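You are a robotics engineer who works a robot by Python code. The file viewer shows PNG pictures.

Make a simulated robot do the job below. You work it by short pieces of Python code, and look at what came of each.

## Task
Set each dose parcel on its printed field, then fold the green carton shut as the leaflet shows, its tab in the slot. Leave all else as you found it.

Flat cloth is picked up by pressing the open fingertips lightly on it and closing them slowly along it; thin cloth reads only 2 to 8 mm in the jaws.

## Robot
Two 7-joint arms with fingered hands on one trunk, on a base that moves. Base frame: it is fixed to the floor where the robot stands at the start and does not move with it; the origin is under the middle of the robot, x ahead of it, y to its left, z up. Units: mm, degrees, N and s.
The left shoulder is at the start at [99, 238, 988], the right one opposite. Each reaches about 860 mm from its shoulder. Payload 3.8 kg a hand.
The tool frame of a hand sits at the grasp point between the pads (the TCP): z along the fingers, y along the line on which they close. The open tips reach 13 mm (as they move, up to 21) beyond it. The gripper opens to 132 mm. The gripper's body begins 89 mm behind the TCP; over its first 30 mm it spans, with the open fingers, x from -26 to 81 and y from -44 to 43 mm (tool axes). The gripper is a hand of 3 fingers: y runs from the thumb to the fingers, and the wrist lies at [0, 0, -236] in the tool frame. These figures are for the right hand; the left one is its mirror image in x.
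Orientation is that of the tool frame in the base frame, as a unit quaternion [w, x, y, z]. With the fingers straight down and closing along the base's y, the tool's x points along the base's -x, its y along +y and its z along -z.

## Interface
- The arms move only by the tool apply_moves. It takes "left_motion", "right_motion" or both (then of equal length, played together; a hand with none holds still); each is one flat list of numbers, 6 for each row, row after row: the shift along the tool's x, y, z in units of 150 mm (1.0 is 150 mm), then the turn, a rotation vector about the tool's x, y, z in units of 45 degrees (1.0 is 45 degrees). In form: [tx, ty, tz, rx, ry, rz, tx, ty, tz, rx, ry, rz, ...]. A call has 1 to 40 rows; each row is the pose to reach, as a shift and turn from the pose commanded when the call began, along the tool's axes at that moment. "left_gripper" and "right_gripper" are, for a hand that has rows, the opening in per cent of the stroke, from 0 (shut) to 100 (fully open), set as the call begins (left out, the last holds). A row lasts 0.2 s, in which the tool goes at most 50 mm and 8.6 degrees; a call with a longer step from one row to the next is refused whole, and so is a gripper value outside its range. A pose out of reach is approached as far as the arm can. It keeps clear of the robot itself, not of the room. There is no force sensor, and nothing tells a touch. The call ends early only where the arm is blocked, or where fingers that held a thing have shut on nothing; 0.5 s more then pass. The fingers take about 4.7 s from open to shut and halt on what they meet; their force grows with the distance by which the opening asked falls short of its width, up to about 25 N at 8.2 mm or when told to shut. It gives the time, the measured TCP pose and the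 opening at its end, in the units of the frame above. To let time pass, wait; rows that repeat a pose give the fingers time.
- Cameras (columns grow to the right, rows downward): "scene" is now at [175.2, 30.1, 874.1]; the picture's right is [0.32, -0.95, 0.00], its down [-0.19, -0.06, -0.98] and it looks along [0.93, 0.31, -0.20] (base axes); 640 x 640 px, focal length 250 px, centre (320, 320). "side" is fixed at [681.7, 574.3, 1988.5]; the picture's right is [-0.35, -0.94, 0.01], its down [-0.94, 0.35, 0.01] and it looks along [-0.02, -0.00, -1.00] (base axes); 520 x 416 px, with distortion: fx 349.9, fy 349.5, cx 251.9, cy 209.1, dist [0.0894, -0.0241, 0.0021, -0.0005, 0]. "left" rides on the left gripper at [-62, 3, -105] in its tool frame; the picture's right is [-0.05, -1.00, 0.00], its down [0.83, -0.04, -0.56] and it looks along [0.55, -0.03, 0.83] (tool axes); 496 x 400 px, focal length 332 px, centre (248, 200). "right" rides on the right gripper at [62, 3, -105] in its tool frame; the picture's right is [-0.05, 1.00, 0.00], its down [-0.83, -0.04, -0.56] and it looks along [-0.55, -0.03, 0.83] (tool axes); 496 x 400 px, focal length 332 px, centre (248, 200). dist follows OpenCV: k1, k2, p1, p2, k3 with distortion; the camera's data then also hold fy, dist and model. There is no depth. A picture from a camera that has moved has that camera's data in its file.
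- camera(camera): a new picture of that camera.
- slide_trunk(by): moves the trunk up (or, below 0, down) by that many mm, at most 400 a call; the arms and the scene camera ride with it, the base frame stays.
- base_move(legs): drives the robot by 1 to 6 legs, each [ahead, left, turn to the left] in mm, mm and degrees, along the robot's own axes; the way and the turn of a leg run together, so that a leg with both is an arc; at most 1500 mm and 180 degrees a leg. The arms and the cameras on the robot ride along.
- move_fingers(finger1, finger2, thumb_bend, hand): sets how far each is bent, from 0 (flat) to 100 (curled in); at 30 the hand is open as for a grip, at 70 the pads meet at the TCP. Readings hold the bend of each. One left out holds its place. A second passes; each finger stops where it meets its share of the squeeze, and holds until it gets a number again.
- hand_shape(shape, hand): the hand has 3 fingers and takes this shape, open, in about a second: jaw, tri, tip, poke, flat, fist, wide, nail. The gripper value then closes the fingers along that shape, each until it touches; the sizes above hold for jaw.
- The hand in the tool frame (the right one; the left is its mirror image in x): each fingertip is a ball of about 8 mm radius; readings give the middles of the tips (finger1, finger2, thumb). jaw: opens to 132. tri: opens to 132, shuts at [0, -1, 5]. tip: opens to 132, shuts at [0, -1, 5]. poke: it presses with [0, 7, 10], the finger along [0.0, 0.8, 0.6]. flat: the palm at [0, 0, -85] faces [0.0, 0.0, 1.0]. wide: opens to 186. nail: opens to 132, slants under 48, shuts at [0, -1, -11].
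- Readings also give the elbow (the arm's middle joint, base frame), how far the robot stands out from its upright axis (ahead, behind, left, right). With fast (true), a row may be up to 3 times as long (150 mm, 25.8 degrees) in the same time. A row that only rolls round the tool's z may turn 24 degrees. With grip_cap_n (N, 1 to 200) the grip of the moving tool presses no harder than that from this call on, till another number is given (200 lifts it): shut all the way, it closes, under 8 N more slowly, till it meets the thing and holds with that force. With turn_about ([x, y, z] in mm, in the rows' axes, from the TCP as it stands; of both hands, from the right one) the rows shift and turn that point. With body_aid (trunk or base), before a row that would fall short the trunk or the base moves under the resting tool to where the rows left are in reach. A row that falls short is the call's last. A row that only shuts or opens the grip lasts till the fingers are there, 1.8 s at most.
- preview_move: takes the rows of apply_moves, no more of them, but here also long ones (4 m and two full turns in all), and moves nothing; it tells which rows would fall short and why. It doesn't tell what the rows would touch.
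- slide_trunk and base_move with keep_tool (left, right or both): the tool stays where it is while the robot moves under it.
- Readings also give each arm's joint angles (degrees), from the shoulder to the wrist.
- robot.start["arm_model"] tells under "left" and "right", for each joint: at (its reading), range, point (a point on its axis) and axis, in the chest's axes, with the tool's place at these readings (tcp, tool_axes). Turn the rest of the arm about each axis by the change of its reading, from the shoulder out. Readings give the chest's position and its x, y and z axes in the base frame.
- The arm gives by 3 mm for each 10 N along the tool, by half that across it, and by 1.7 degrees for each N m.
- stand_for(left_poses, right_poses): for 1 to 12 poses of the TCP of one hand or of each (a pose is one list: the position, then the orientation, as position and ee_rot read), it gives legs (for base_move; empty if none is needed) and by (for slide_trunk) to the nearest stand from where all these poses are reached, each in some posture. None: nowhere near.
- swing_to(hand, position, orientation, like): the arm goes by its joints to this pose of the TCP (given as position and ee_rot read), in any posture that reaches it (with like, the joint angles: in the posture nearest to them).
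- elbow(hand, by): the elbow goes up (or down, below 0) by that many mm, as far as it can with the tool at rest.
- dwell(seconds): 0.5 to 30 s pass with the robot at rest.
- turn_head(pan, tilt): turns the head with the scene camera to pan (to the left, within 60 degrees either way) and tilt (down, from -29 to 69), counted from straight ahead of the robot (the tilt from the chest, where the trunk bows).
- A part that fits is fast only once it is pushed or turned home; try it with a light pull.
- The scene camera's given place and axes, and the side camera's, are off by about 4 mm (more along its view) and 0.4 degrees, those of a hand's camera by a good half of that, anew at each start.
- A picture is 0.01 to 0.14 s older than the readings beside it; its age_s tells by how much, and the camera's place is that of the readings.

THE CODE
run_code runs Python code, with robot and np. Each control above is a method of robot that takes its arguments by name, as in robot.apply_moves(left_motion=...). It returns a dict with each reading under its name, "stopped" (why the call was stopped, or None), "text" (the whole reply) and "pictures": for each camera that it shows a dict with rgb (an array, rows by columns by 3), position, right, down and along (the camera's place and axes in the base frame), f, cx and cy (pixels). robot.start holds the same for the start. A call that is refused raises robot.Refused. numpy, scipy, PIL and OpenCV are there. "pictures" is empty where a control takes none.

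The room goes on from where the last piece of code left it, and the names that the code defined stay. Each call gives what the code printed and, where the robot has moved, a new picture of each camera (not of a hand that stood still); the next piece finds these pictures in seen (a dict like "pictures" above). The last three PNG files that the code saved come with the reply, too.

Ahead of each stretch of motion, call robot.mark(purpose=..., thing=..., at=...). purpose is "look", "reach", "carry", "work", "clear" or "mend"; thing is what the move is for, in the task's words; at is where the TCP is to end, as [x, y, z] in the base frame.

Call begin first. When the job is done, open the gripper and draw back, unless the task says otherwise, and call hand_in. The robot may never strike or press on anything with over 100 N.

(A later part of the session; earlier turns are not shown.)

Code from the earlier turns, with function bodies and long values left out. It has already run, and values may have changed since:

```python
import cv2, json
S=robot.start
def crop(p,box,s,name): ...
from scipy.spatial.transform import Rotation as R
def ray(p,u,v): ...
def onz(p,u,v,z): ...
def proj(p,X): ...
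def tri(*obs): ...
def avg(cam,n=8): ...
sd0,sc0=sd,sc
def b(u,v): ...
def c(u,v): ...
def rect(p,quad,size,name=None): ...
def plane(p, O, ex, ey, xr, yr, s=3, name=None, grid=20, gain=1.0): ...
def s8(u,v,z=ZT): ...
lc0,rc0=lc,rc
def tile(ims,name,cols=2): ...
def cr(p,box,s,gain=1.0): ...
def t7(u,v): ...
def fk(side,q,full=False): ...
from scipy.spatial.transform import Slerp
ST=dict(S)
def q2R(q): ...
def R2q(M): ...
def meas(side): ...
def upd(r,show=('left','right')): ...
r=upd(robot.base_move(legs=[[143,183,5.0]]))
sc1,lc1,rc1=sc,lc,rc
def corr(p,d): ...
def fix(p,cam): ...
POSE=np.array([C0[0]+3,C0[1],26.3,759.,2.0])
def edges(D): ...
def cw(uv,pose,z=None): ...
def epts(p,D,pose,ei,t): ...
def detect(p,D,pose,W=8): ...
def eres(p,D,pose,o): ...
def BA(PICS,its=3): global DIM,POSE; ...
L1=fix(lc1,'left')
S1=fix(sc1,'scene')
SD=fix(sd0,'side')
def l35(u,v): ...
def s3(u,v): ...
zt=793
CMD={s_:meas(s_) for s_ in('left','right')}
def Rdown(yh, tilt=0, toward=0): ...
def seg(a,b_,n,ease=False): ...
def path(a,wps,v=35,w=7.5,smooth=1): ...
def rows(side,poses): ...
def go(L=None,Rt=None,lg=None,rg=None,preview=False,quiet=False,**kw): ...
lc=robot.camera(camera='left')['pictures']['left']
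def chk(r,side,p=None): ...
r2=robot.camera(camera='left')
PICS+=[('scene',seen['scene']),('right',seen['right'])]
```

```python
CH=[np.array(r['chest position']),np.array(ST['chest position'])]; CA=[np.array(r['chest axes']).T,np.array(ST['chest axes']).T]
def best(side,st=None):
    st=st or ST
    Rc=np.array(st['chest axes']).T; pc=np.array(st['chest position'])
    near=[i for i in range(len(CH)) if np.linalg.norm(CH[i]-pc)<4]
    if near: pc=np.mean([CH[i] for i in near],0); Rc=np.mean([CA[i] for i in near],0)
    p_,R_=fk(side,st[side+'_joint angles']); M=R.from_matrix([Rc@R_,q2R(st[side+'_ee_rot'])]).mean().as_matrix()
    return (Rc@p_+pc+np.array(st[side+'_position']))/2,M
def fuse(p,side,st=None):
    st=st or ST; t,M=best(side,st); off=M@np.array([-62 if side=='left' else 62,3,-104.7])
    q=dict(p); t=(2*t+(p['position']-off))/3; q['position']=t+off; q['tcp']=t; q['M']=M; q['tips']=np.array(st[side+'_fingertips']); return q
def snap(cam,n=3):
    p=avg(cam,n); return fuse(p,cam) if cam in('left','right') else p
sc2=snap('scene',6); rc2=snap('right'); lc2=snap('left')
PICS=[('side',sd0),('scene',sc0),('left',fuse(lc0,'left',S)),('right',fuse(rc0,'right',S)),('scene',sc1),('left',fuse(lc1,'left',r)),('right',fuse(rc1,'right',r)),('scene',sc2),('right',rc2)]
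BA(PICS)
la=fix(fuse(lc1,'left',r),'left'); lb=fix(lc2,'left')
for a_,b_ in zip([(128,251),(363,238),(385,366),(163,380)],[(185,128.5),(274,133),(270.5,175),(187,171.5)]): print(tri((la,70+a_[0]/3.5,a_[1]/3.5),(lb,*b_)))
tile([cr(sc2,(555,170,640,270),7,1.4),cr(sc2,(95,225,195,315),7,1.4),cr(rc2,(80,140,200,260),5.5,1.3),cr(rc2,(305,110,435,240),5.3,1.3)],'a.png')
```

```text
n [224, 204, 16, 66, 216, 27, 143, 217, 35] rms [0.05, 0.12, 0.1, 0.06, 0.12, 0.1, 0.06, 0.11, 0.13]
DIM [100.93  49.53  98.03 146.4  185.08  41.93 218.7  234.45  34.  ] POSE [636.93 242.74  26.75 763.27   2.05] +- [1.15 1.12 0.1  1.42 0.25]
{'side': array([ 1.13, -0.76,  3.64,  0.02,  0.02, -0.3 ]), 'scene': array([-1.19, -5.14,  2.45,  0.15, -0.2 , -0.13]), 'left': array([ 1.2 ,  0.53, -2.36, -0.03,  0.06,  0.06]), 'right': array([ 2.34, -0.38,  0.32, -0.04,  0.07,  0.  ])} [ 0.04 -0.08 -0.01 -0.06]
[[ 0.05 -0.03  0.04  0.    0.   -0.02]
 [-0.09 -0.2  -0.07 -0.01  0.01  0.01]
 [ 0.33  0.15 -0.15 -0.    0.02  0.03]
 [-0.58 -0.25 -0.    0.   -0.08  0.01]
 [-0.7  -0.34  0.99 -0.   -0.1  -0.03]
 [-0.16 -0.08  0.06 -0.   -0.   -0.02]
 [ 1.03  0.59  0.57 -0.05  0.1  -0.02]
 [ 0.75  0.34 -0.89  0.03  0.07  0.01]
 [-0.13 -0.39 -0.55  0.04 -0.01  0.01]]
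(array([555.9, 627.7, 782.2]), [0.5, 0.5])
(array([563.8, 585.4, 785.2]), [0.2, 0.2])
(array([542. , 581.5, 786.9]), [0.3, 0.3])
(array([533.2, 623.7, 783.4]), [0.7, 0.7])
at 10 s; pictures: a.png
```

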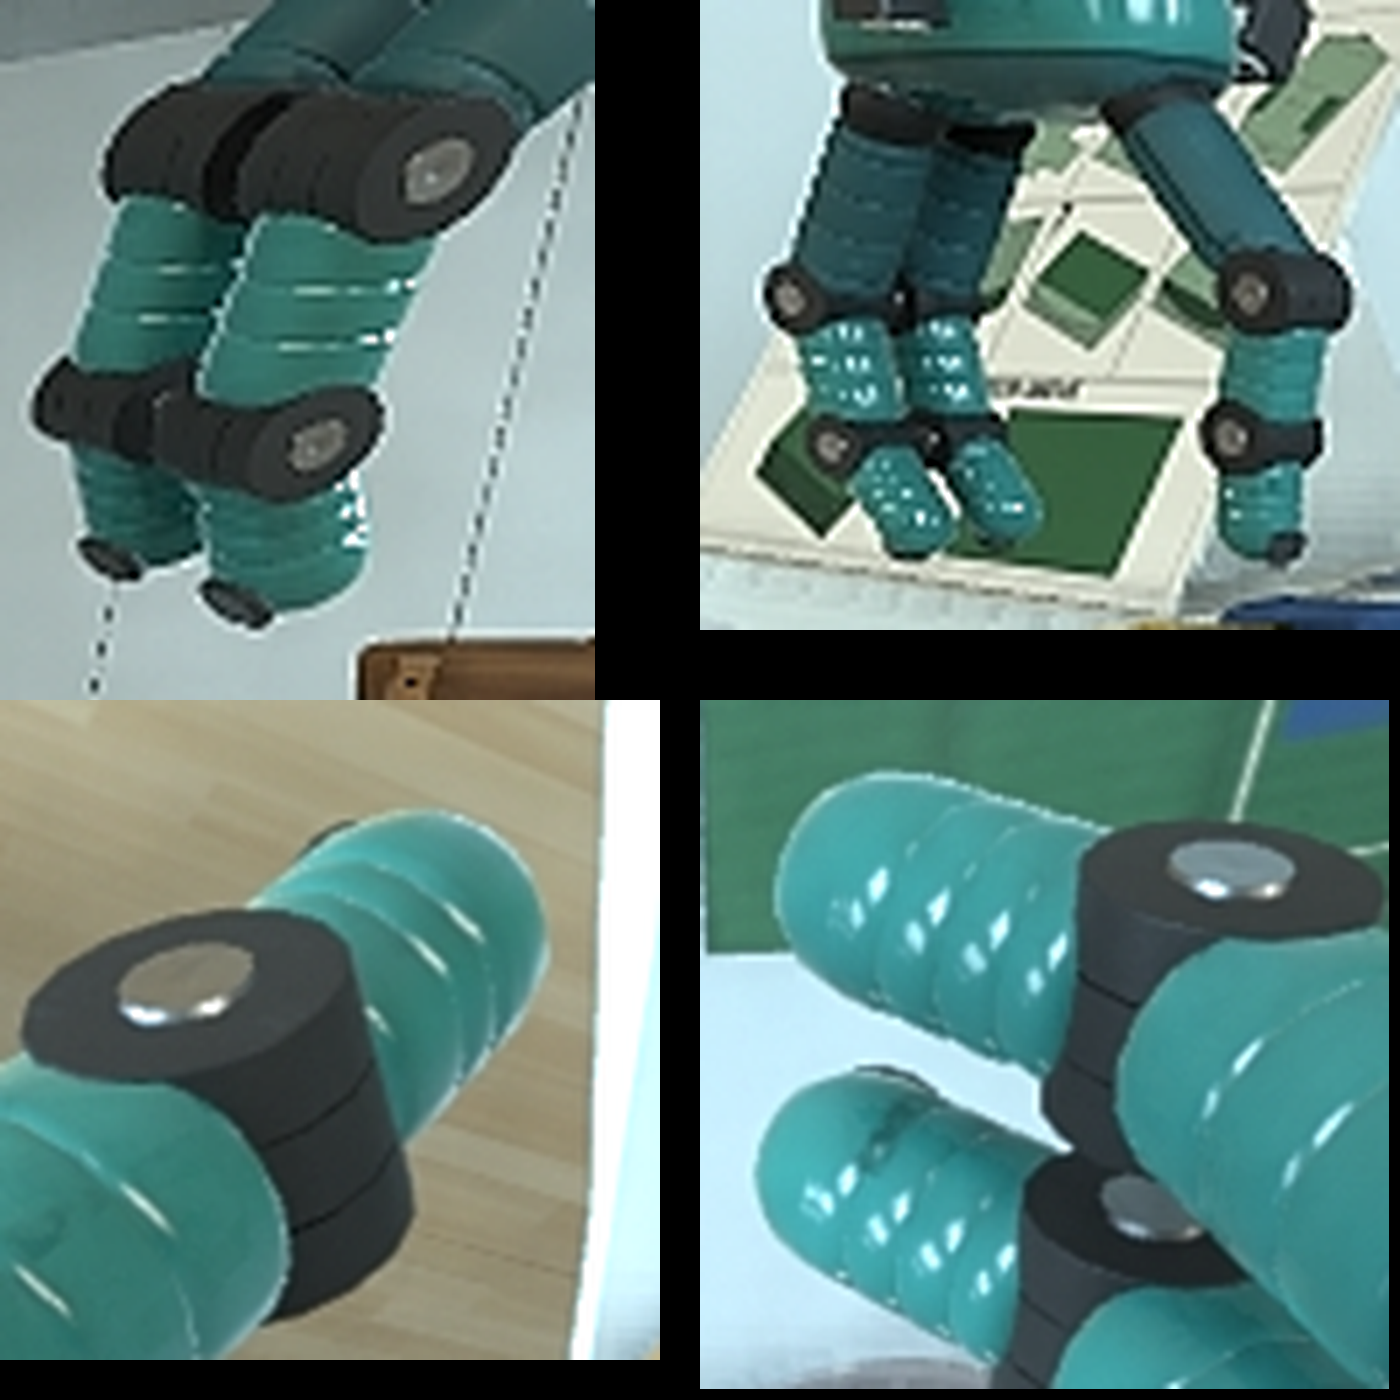

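```python
robot.mark(purpose='reach',thing='MORNING dose parcel',at=[563,606,787])
tg=(CMD['left'][0]+[3,5.5,-42.5],CMD['left'][1])
go(L=seg(CMD['left'],tg,4,True),quiet=True)
go(L=[tg],lg=25,grip_cap_n=8)
CH.append(np.array(ST['chest position'])); CA.append(np.array(ST['chest axes']).T); print(CH,best('left')[0])
```

```text
err left [-1.4 -3.7  2. ] [-0.2 -0.1 -0.1] t 11.6
left [561.8, 603.6, 790.0] [0.002, -0.083, 0.997, -0.002] gap 45.2 tips [[-12.5, 31.3, 5.3], [11.3, 30.9, 5.0], [-0.7, -31.9, 3.7]] q [66.1, 98.0, -29.7, 101.2, -83.3, 89.9, -58.2]
  err left [-1.5 -3.6  2.5] [-0.2 -0.2 -0.1] t 12.9
[array([161.6, 140.8, 995.3]), array([160.4, 140.1, 995.1]), array([160.5, 140.1, 995.1])] [561.9 604.  789.3]
at 13 s; pictures: scene, left, side
```

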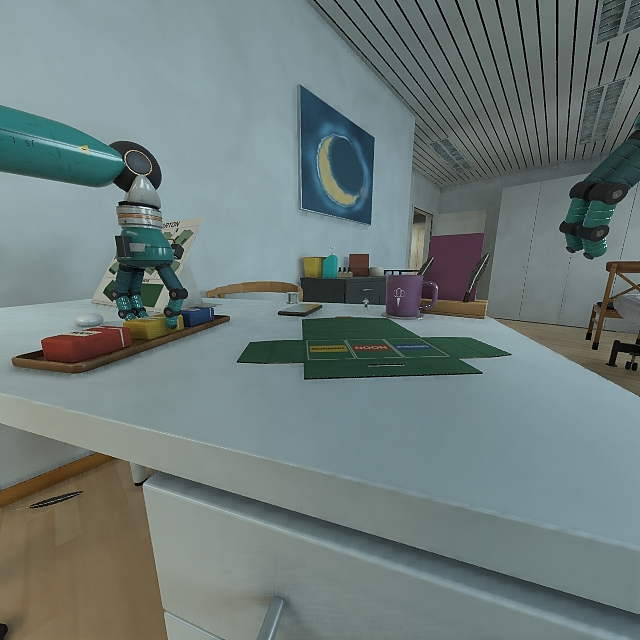

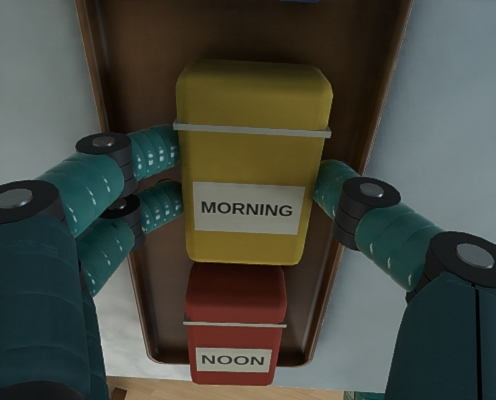

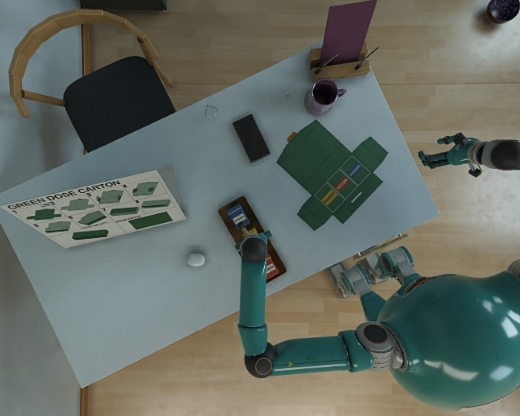

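```python
CH.clear(); CA.clear()
CMD['left']=best('left'); CMD['right']=best('right'); zpick=CMD['left'][0][2]
def W(u,v,z): return cw([u,v],POSE,z)[0]
TH=POSE[2]
robot.mark(purpose='carry',thing='MORNING dose parcel',at=list(W(-64.5,0,zpick-2)))
p0,M0=CMD['left']
go(L=path(CMD['left'],[(p0+[0,-5,45],M0,18),(W(-85,0,zpick+45),Rdown(TH+90),42),(W(-64.5,0,zpick+14),Rdown(TH+90),16)]))
lc3=snap('left'); PICS=[p for p in PICS if p[1] is not sc1]+[('left',lc3)]; BA(PICS)
def cplane(p,cam,z,xr,yr,s=4,name=None,grid=10,gain=1.4):
    th=np.radians(POSE[2]); return plane(fix(p,cam),[POSE[0],POSE[1],z],[np.sin(th),-np.cos(th),0],[np.cos(th),np.sin(th),0],xr,yr,s,name,grid,gain)
tile([cplane(lc3,'left',POSE[3],(-140,10),(-100,70)),cplane(lc3,'left',794.5+14,(-140,10),(-100,70))],'a.png')
```

```text
left [608.8, 301.9, 802.8] [0.0, -0.232, 0.973, 0.0] gap 44.8 tips [[-12.5, 31.3, 5.3], [11.3, 30.9, 5.0], [-0.7, -31.9, 3.7]] q [109.1, 60.3, -61.5, 105.0, -88.5, 97.9, 2.7]
  err left [ 0.9  1.6 -0.5] [0.  0.  0.1] t 16.1
n [226, 208, 16, 67, 27, 145, 218, 35, 43] rms [0.05, 0.12, 0.11, 0.06, 0.11, 0.06, 0.11, 0.13, 0.49]
DIM [101.22  49.72  98.34 145.89 185.61  42.04 219.3  235.11  33.91] POSE [637.5  244.03  26.8  761.93   1.99] +- [0.99 0.99 0.09 1.35 0.27]
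{'side': array([ 0.37, -0.58,  1.55,  0.01, -0.04, -0.35]), 'scene': array([-1.33, -3.92,  1.33,  0.16, -0.22, -0.12]), 'left': array([-0.33,  0.99, -1.42,  0.14,  0.04, -0.04]), 'right': array([ 2.82, -0.43,  0.94, -0.03,  0.09, -0.06])} [ 0.03 -0.03 -0.02 -0.05]
[[ 0.01 -0.02  0.02  0.   -0.   -0.03]
 [-0.27 -0.24  0.13 -0.01 -0.02 -0.  ]
 [ 0.49 -0.05 -0.44  0.02  0.02  0.05]
 [-0.64 -0.3  -0.08 -0.   -0.08  0.01]
 [-0.34 -0.38 -0.25  0.01  0.01 -0.04]
 [ 1.29  0.62  0.46 -0.05  0.12 -0.01]
 [ 0.22  0.08 -0.12  0.02  0.01 -0.  ]
 [-0.26 -0.39 -0.34  0.04 -0.02 -0.01]
 [-0.2   0.57  0.63 -0.   -0.02 -0.02]]
at 16 s; pictures: scene, left, side, a.png
```

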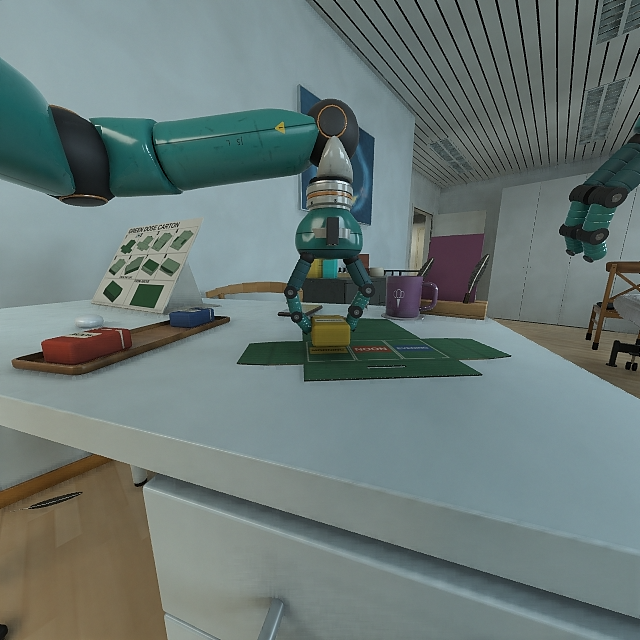

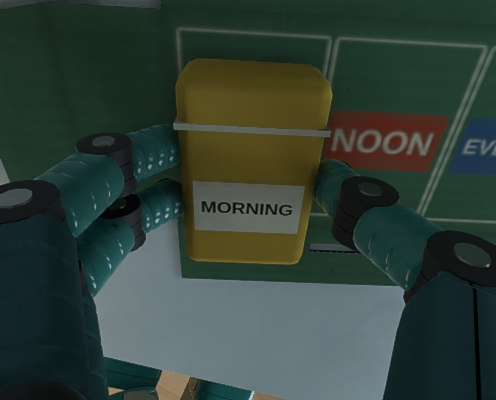

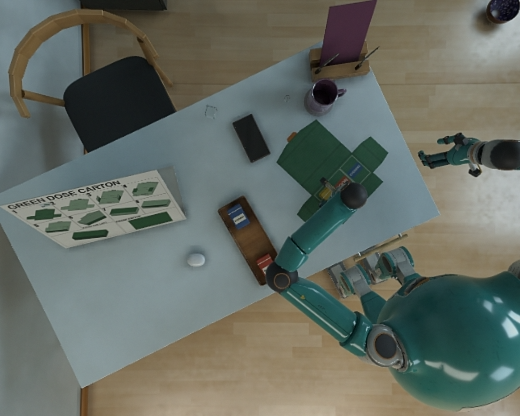

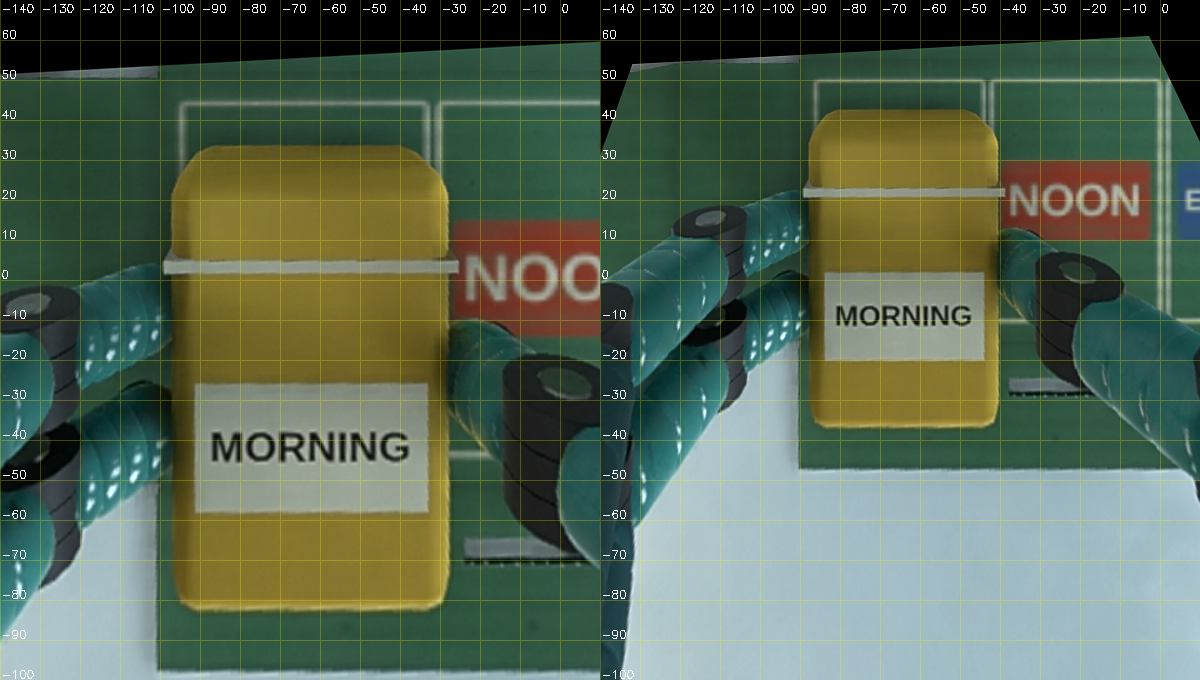

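```python
def frame():
    th=np.radians(POSE[2]); return np.array([POSE[0],POSE[1],0]),np.array([np.sin(th),-np.cos(th),0]),np.array([np.cos(th),np.sin(th),0])
def toC(X):
    O,U,V=frame(); X=np.array(X)-O; return np.stack([X@U,X@V,X[...,2]],-1)
def vplane(p,cam,v,xr,zr,s=5,name=None,grid=10,gain=1.5):
    O,U,V=frame(); return plane(fix(p,cam),O+v*V+[0,0,POSE[3]],U,[0,0,1],xr,zr,s,name,grid,gain)
def uplane(p,cam,u,xr,zr,s=5,name=None,grid=10,gain=1.5):
    O,U,V=frame(); return plane(fix(p,cam),O+u*U+[0,0,POSE[3]],V,[0,0,1],xr,zr,s,name,grid,gain)
sc=snap('scene',6)
tile([vplane(sc,'scene',-36,(-130,0),(-20,90)),vplane(sc,'scene',0,(-140,10),(20,150),4.5)],'a.png')
crop(sc,(85,210,205,320),9,'b.png')
```

```text
at 16 s; pictures: a.png, b.png
```

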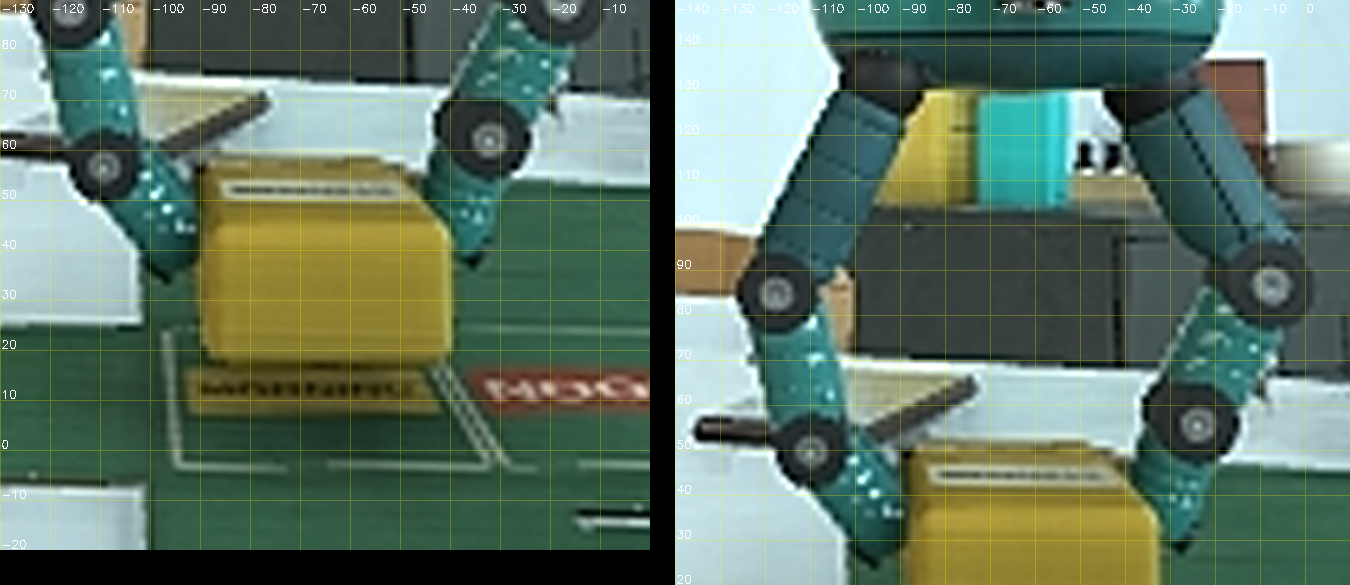

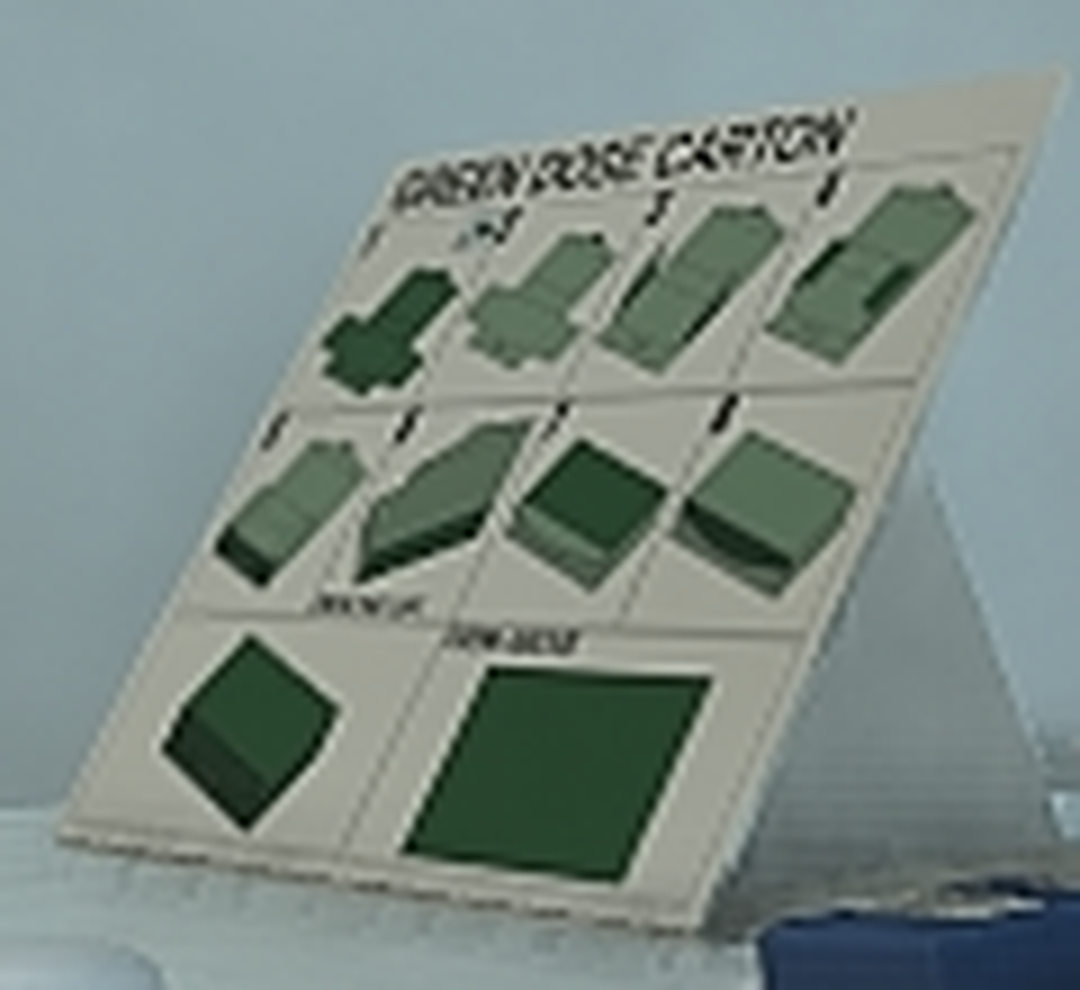

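```python
p0,M0=CMD['left']; tg=(p0+[0,0,-17.5],M0); zplace=tg[0][2]
go(L=seg(CMD['left'],tg,3,True),quiet=True)
robot.mark(purpose='clear',thing='MORNING dose parcel',at=list(tg[0]))
go(L=[tg],lg=52,quiet=True)
robot.mark(purpose='reach',thing='EVENING dose parcel',at=[657,620,789])
go(L=path(CMD['left'],[(tg[0]+[0,0,50],M0,22),([655,600,840],Rdown(99.6),45),([657.3,620,822],Rdown(99.6),15)]))
lc=snap('left')
plane(fix(lc,'left'),[0,0,794.5],[0,-1,0],[1,0,0],(-680,-560),(590,720),6,'b.png',grid=10,gain=1.4)
def label(p,z):
    q=fix(p,'left'); im=p['rgb'].astype(int)
    m=((im[...,0]>95)&(abs(im[...,0]-im[...,1])<16)&(im[...,1]-im[...,2]>0)&(im[...,1]-im[...,2]<32)).astype(np.uint8)
    out=[]
    for c_ in cv2.findContours(m,cv2.RETR_EXTERNAL,cv2.CHAIN_APPROX_NONE)[0]:
        if cv2.contourArea(c_)<900: continue
        X=np.array([onz(q,u+.5,v+.5,z)[:2] for u,v in c_[:,0]],np.float32); (cx,cy),(w,h),a=cv2.minAreaRect(X)
        if w>h: w,h,a=h,w,a-90
        if 17<w<27 and 34<h<46:
            ar=np.radians(a); out.append((np.array([cx+9*np.cos(ar),cy+9*np.sin(ar),z]),round(a,1),round(w,1),round(h,1)))
    return out
print(label(lc,794.5),lc['tcp']); print(label(lc3,808.5),lc3['tcp'])
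```

```text
err left [1.1 0.9 0.2] [0.  0.  0.1] t 17.2
  err left [1.1 0.5 0. ] [0.  0.  0.1] t 18.3
left [656.9, 620.7, 820.6] [-0.001, -0.084, 0.996, -0.001] gap 68.5 tips [[-13.2, 42.2, 4.7], [12.1, 42.1, 4.8], [-0.3, -43.3, 4.9]] q [99.1, 84.5, -56.3, 74.8, -87.2, 96.5, -68.5]
  err left [-0.4  0.7 -1.4] [-0.1  0.1  0. ] t 21.2
[(array([657.3, 624.9, 794.5]), 9.6, 21.7, 39.5)] [656.4 621.  820.2]
[(array([607.4, 300.5, 808.5]), 26.9, 19.5, 39.9)] [608.5 301.8 803. ]
at 21 s; pictures: scene, left, side, b.png
```

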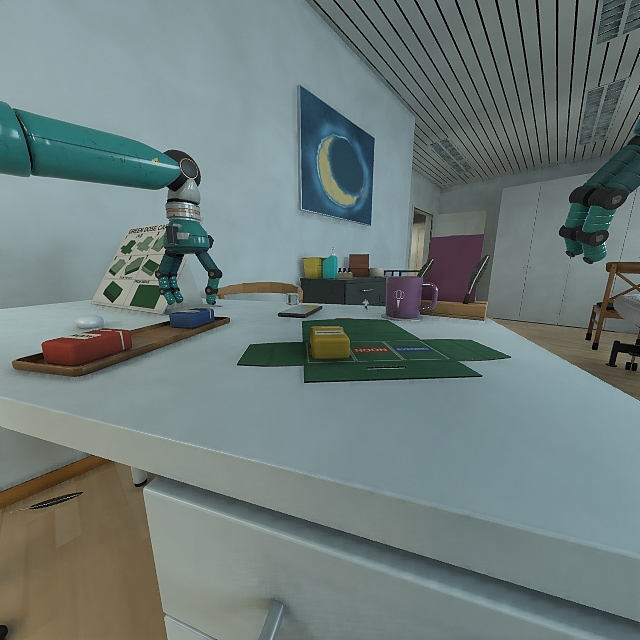

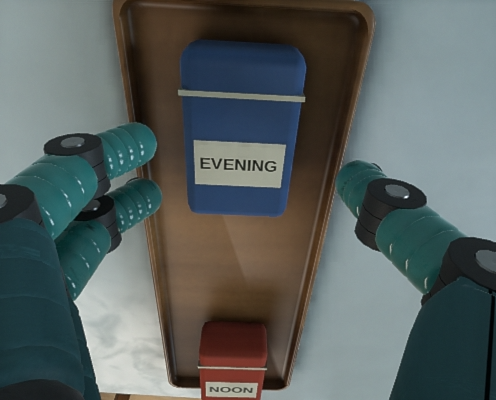

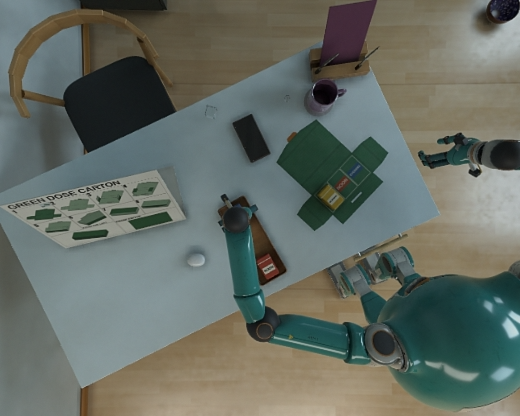

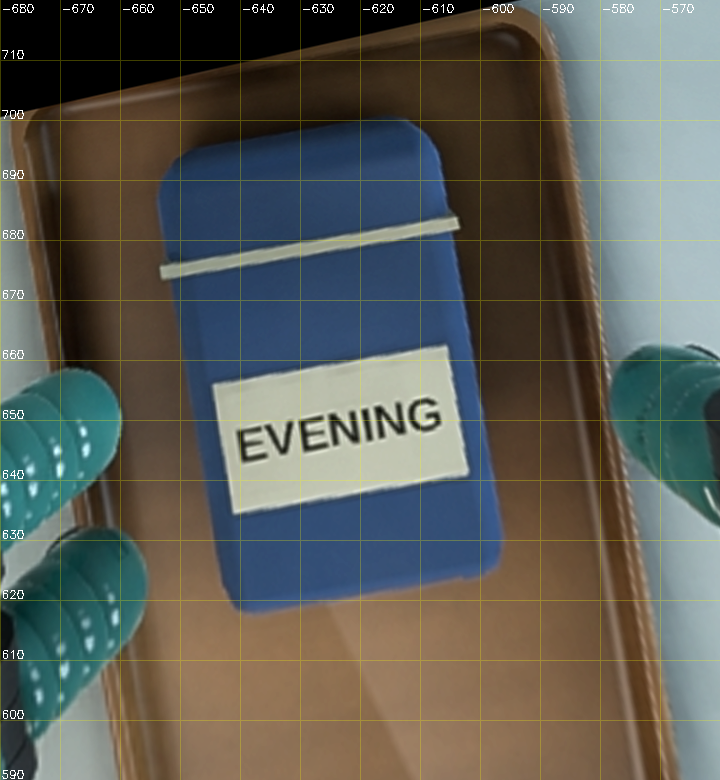

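```python
print(ST['chest position'])
robot.mark(purpose='reach',thing='EVENING dose parcel',at=[658,624,789])
p0,M0=CMD['left']; tg=(p0+[1.3,3.9,zpick-820.2],M0)
go(L=seg(CMD['left'],tg,3,True),quiet=True)
go(L=[tg],lg=25,grip_cap_n=8)
assert 40<ST['left_finger_gap']<50
robot.mark(purpose='carry',thing='EVENING dose parcel',at=list(W(64,0,zplace)))
go(L=path(CMD['left'],[(tg[0]+[0,-5,52],M0,18),(W(40,0,zpick+52),Rdown(TH+90),44),(W(64.5,-0.5,zpick+14),Rdown(TH+90),16)]))
lc4=snap('left'); print(ST['chest position'],[(toC(a[0]),a[1:]) for a in label(lc4,808.5)],toC(lc4['tcp']))
sc=snap('scene',4)
tile([cplane(lc4,'left',POSE[3],(-10,140),(-100,70)),vplane(sc,'scene',-36,(0,130),(-20,90))],'a.png')
```

```text
[159.3, 141.2, 999.0]
  err left [1.4 1.6 0.2] [0.  0.  0.2] t 22.2
left [660.1, 625.4, 791.0] [0.0, -0.085, 0.996, -0.001] gap 45.8 tips [[-12.2, 30.6, 5.3], [11.5, 30.6, 4.5], [-0.1, -32.1, 4.2]] q [96.2, 83.6, -56.9, 74.1, -87.9, 93.0, -69.3]
  err left [ 1.5  1.5 -0.1] [-0.1 -0.   0.2] t 23.4
STOPPED: stopped in row 5 (left hand): the held thing left the tool; the commanded pose is now the measured one
left [656.4, 569.4, 841.5] [0.001, -0.102, 0.995, 0.0] gap 33.5 tips [[-12.2, 24.6, 4.8], [11.7, 25.0, 5.2], [0.7, -24.8, 3.7]] q [101.7, 82.7, -54.7, 81.5, -87.3, 99.8, -57.5]
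  err left [ -9.7 383.2  38.2] [  0.   -0.1 -15. ] t 24.6
, -41.0]
right_elbow: [454.6, -310.5, 1045.1]
left joints allow a turn about the tool's z of: [110.0, -230.0]
trunk travel left (down, up): [-297.0, 185.0]
robot x, y, heading: [105.9, 140.3, 3.5]
stands out: [664.0, 290.0, 555.0, 537.0]
chest position: [159.3, 141.0, 999.0]
chest axes: [[0.8398, 0.0511, -0.5405], [-0.0605, 0.9982, 0.0003], [0.5395, 0.0325, 0.8414]]
head pan, tilt: [18.6, 11.8]
stopped in row 5 (left hand): the held thing left the tool; the commanded pose is now the measured one
[159.3, 141.0, 999.0] [(array([-311.9,  192.1,  808.5]), (-0.1, 19.9, 36.0))] [-282.5  163.9  841.6]
at 25 s; pictures: scene, left, side, a.png
```

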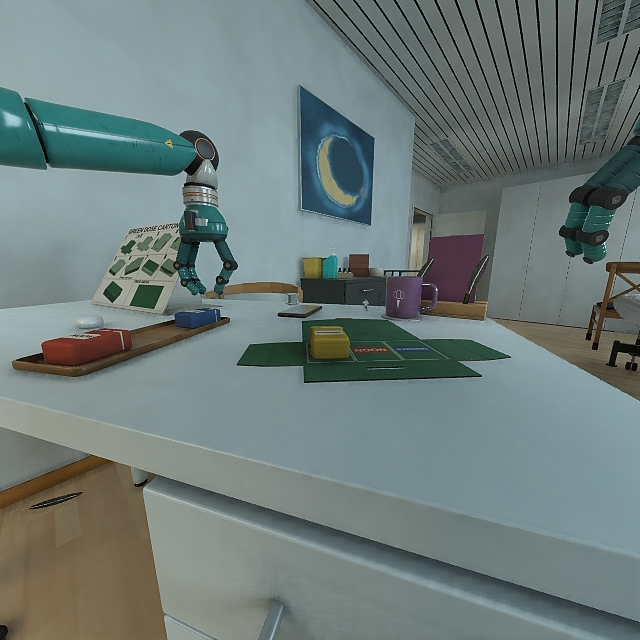

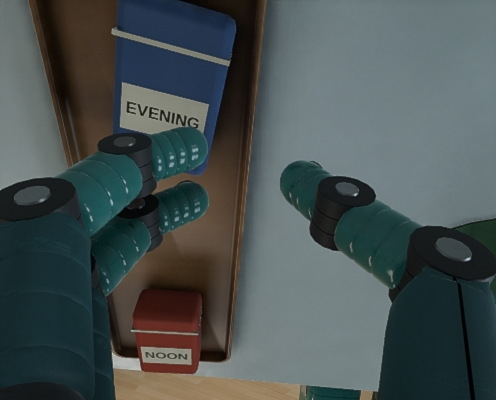

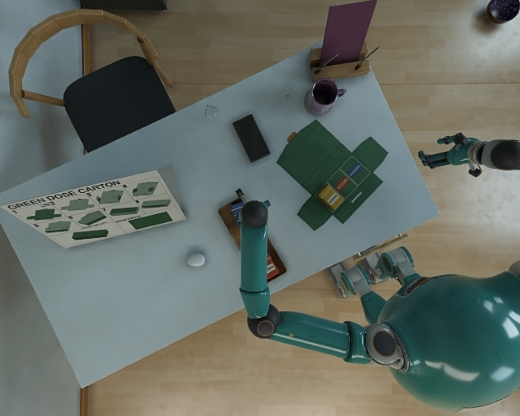

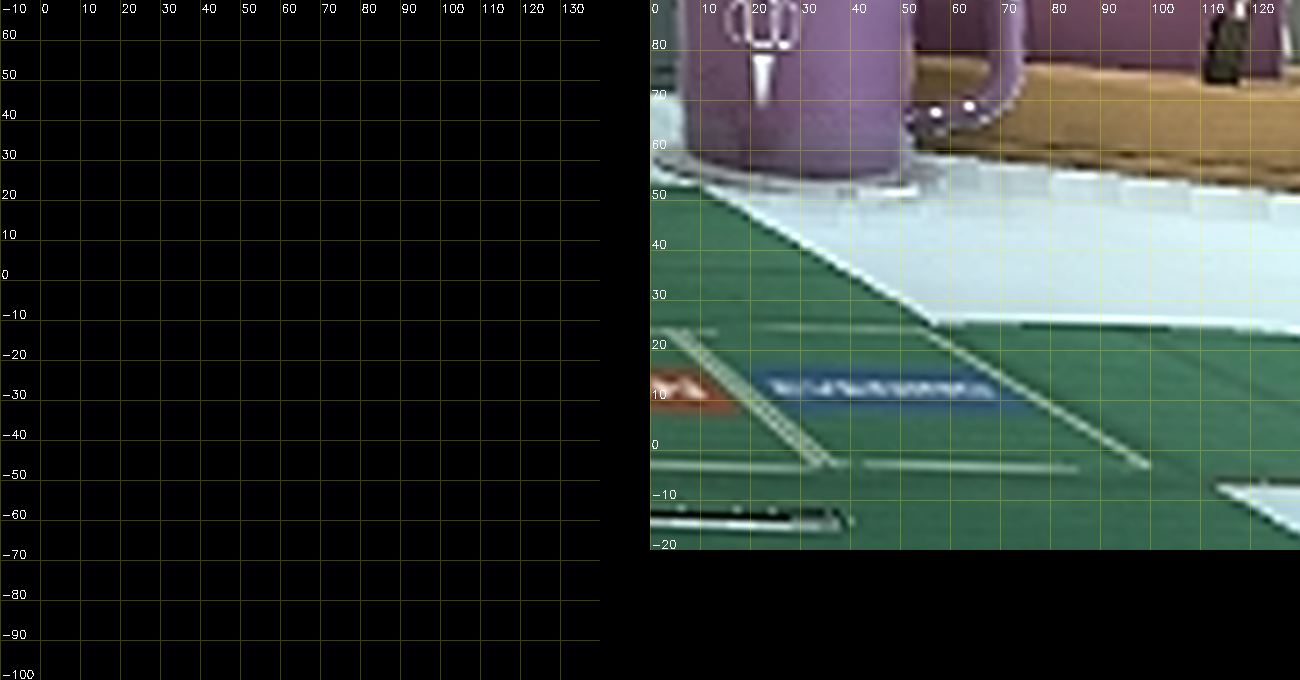

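```python
print(label(lc4,794.5))
tile([plane(fix(lc4,'left'),[0,0,794.5],[0,-1,0],[1,0,0],(-680,-550),(590,720),5,grid=10,gain=1.4),plane(fix(lc4,'left'),[0,0,770],[0,-1,0],[1,0,0],(-680,-550),(590,720),5,grid=10,gain=1.4),plane(fix(lc,'left'),[0,0,770],[0,-1,0],[1,0,0],(-690,-560),(590,720),5,grid=10,gain=1.4),plane(fix(sd0,'side'),[0,0,770],[0,-1,0],[1,0,0],(-690,-560),(590,720),5,grid=10,gain=1.4)],'a.png')
a=np.radians(9.6); dv=np.array([np.cos(a),np.sin(a),0]); du=np.array([np.sin(a),-np.cos(a),0])
plane(fix(sc,'scene'),np.array([561,604,0])+52*du,dv,[0,0,1],(-170,170),(745,815),4,'b.png',grid=10,gain=1.5)
```

```text
[(array([662.7, 611.4, 794.5]), -0.1, 21.9, 39.6)]
at 25 s; pictures: a.png, b.png
```

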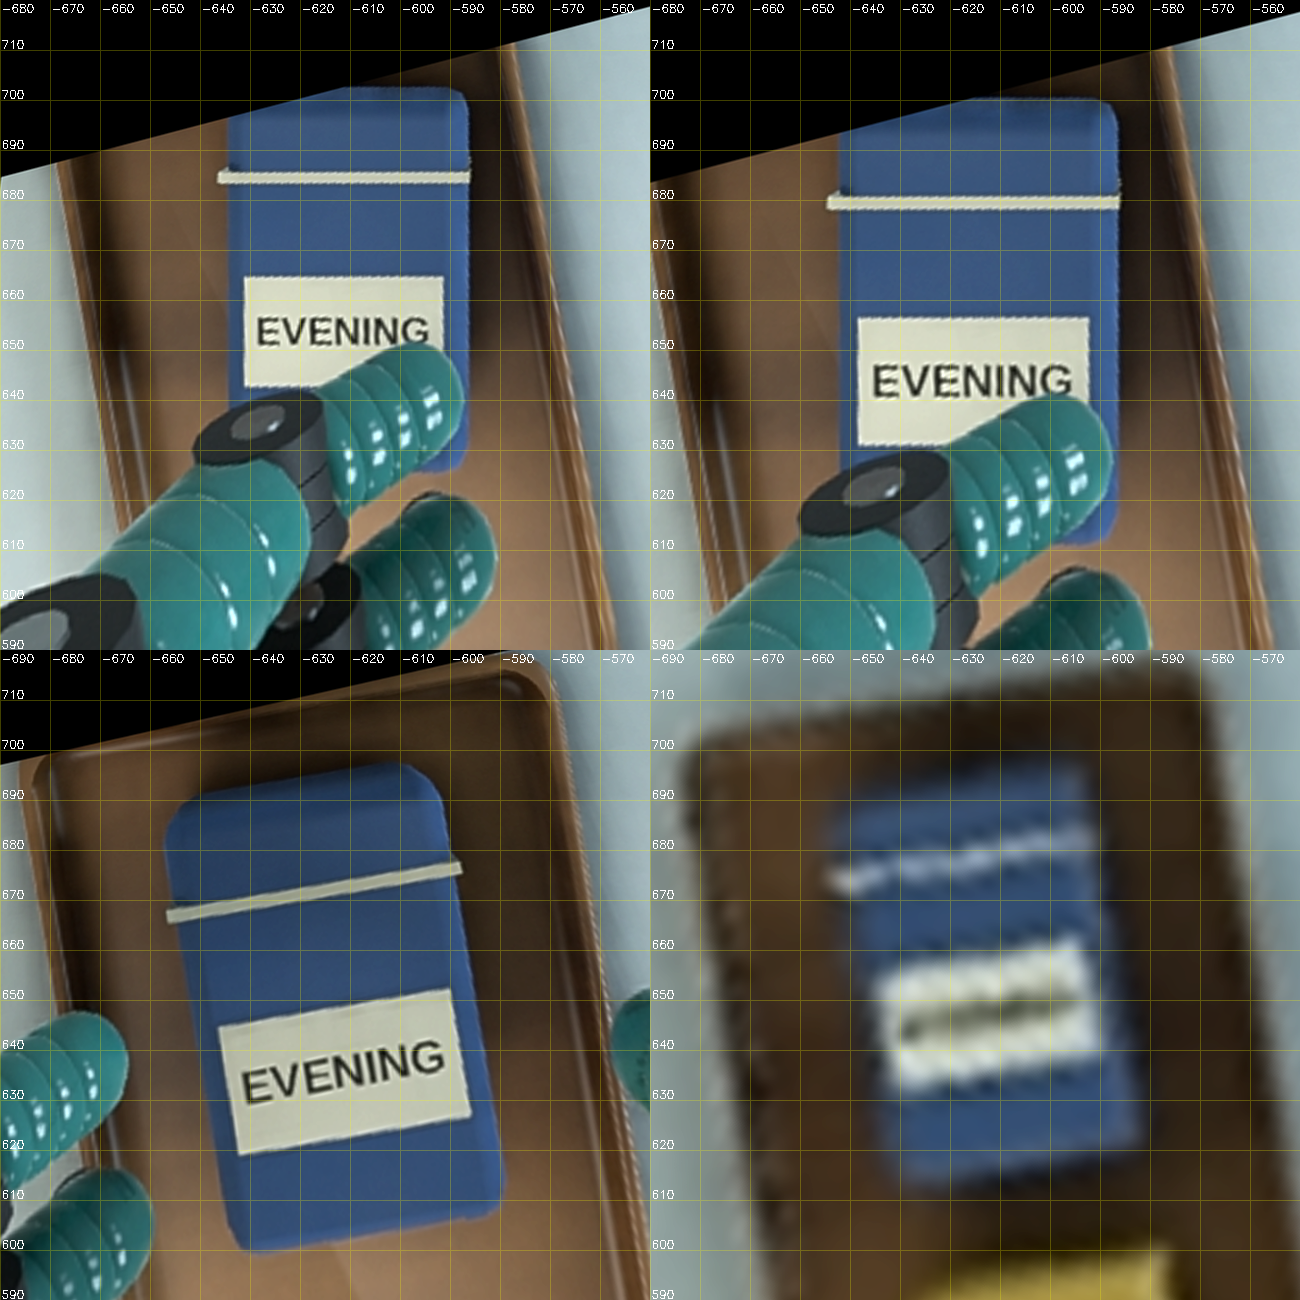

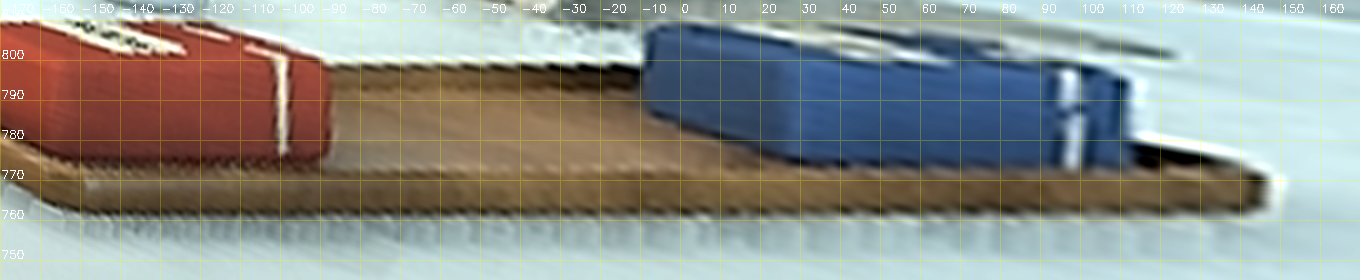

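```python
CMD['left']=best('left')
robot.mark(purpose='mend',thing='EVENING dose parcel',at=[663,612,785])
M0=Rdown(90)
go(L=path(CMD['left'],[([662.5,611,822],M0,12),([662.5,611,789],M0,14)]),lg=47)
tg=(np.array([662.5,611,784.0]),M0)
go(L=[(tg[0]+[0,0,3],M0),tg,tg,tg],lg=25,grip_cap_n=13)
lc=snap('left'); print(label(lc,794.5),lc['tcp'])
```

```text
left [663.8, 613.0, 789.4] [0.0, 0.0, 1.0, -0.001] gap 61.4 tips [[-12.3, 38.0, 4.9], [11.6, 39.1, 4.9], [0.0, -39.3, 4.5]] q [95.6, 82.3, -55.6, 74.9, -88.9, 93.3, -77.2]
  err left [1.3 2.  0.4] [-0.1  0.   0. ] t 26.5
left [662.7, 612.7, 785.7] [0.0, 0.0, 1.0, 0.0] gap 46.2 tips [[-11.7, 30.9, 5.7], [11.7, 30.4, 5.2], [-0.9, -31.2, 4.0]] q [95.2, 82.3, -55.6, 75.3, -89.0, 92.8, -76.9]
  err left [0.2 1.7 1.7] [0. 0. 0.] t 27.6
[(array([662.6, 612.8, 794.5]), -0.3, 21.7, 39.5)] [662.9 612.4 785.1]
at 28 s; pictures: scene, left, side
```

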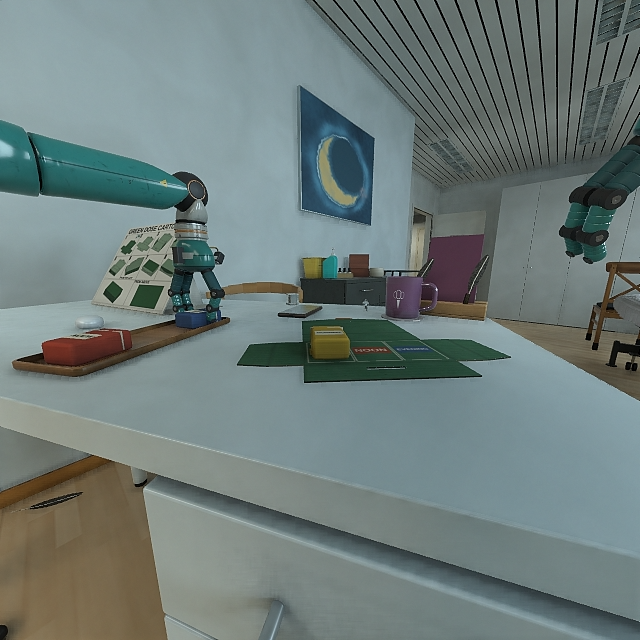

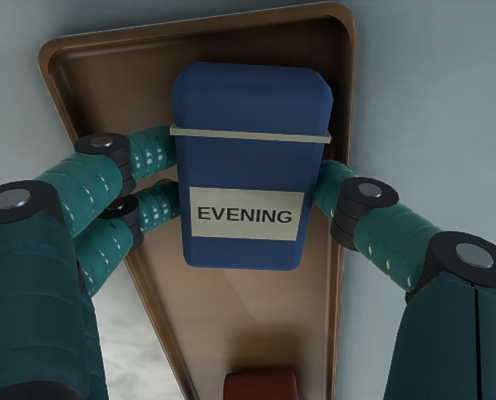

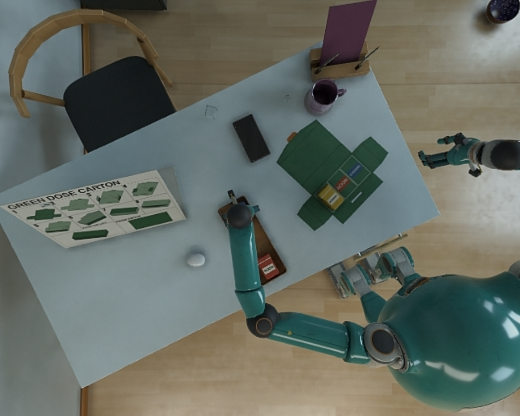

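```python
robot.mark(purpose='carry',thing='EVENING dose parcel',at=list(W(64,0,781)))
p0,M0=CMD['left']
rr=go(L=path(CMD['left'],[(p0+[0,0,10],M0,10),(p0+[0,-8,50],M0,20),(W(40,0,836),Rdown(TH+90),42),(W(65,-0.5,798),Rdown(TH+90),16)]))
lc4=snap('left'); print(ST['chest position'],[(toC(a[0]),a[1:]) for a in label(lc4,808.5)],toC(lc4['tcp']))
sc=snap('scene',4)
tile([cplane(lc4,'left',POSE[3],(-10,140),(-100,70)),vplane(sc,'scene',-36,(0,130),(-20,90))],'a.png')
```

```text
left [667.6, 184.0, 797.6] [0.0, -0.23, 0.973, 0.0] gap 45.6 tips [[-12.5, 28.8, 4.6], [11.7, 30.4, 5.2], [-0.9, -31.2, 4.0]] q [116.6, 37.8, -66.4, 79.7, -92.8, 97.2, 0.2]
  err left [ 1.2 -1.8 -0.4] [ 0.   0.  -0.1] t 31.5
[158.7, 141.4, 999.6] [(array([ 66.1,   2.2, 808.5]), (26.2, 21.0, 38.4))] [ 66.2   0.6 797.3]
at 31 s; pictures: scene, left, side, a.png
```

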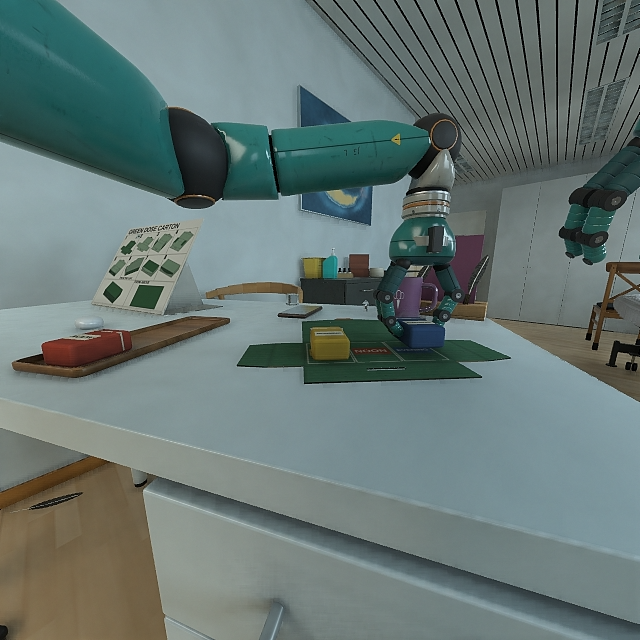

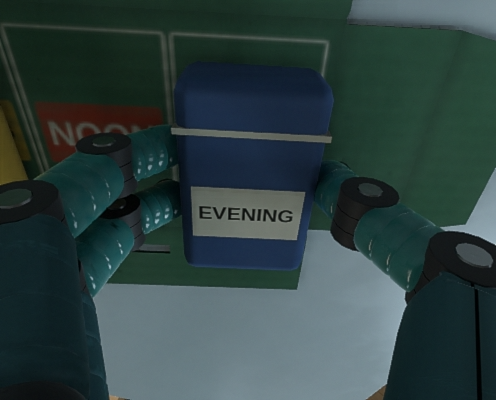

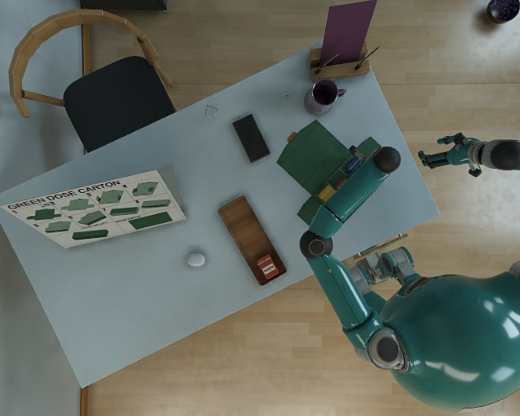

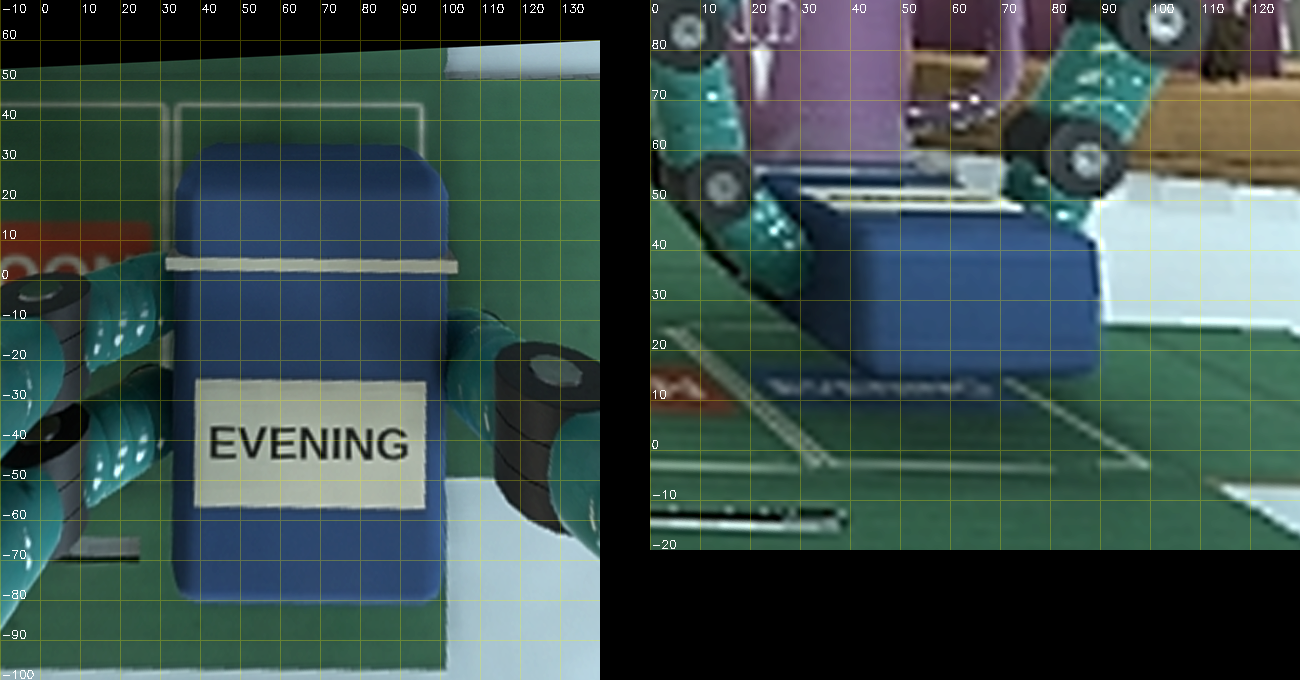

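```python
PICS+=[('left',lc4)]
O,U,V=frame(); Z=np.array([0,0,1.])
p0,M0=CMD['left']; M0=Rdown(TH+90.5); tg=(p0-1.5*U-0.5*V-14.8*Z,M0)
go(L=seg(CMD['left'],tg,3,True),quiet=True)
robot.mark(purpose='clear',thing='EVENING dose parcel',at=list(tg[0]))
go(L=[tg],lg=47,quiet=True)
robot.mark(purpose='reach',thing='NOON dose parcel',at=[464,587,787])
pl=path(CMD['left'],[(tg[0]+[0,0,55],M0,22),([475,565,842],Rdown(186),45),([464,587,822],Rdown(189.5),15)])
go(L=pl,preview=True)
go(L=pl,lg=72)
lc=snap('left')
plane(fix(lc,'left'),[0,0,794.5],[0,-1,0],[1,0,0],(-660,-520),(390,540),6,'b.png',grid=10,gain=1.4)
print(label(lc,794.5),lc['tcp'],ST['chest position'])
```

```text
err left [ 0.7  0.7 -0.3] [-0.   0.1 -0.3] t 32.4
  err left [0.8 0.5 0.1] [-0.   0.1 -0.3] t 33.6
16 rows: every row is in reach
left fingertips at the last pose, as now bent (base frame): [[424.0, 592.0, 817.0], [429.0, 569.0, 817.0], [504.0, 594.0, 818.0]]
left [463.5, 587.3, 819.6] [-0.001, 0.761, -0.649, 0.002] gap 91.7 tips [[-11.5, 54.9, 4.9], [11.6, 54.9, 5.4], [0.1, -57.3, 4.2]] q [91.1, 121.2, -62.1, 122.8, -72.1, 77.5, 33.3]
  err left [-0.5  0.3 -2.4] [-0.1 -0.2 -0.4] t 37.2
[(array([462. , 590.2, 794.5]), 9.7, 21.6, 39.3)] [464.2 587.  819.9] [159.5, 140.5, 998.3]
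at 37 s; pictures: scene, left, side, b.png
```

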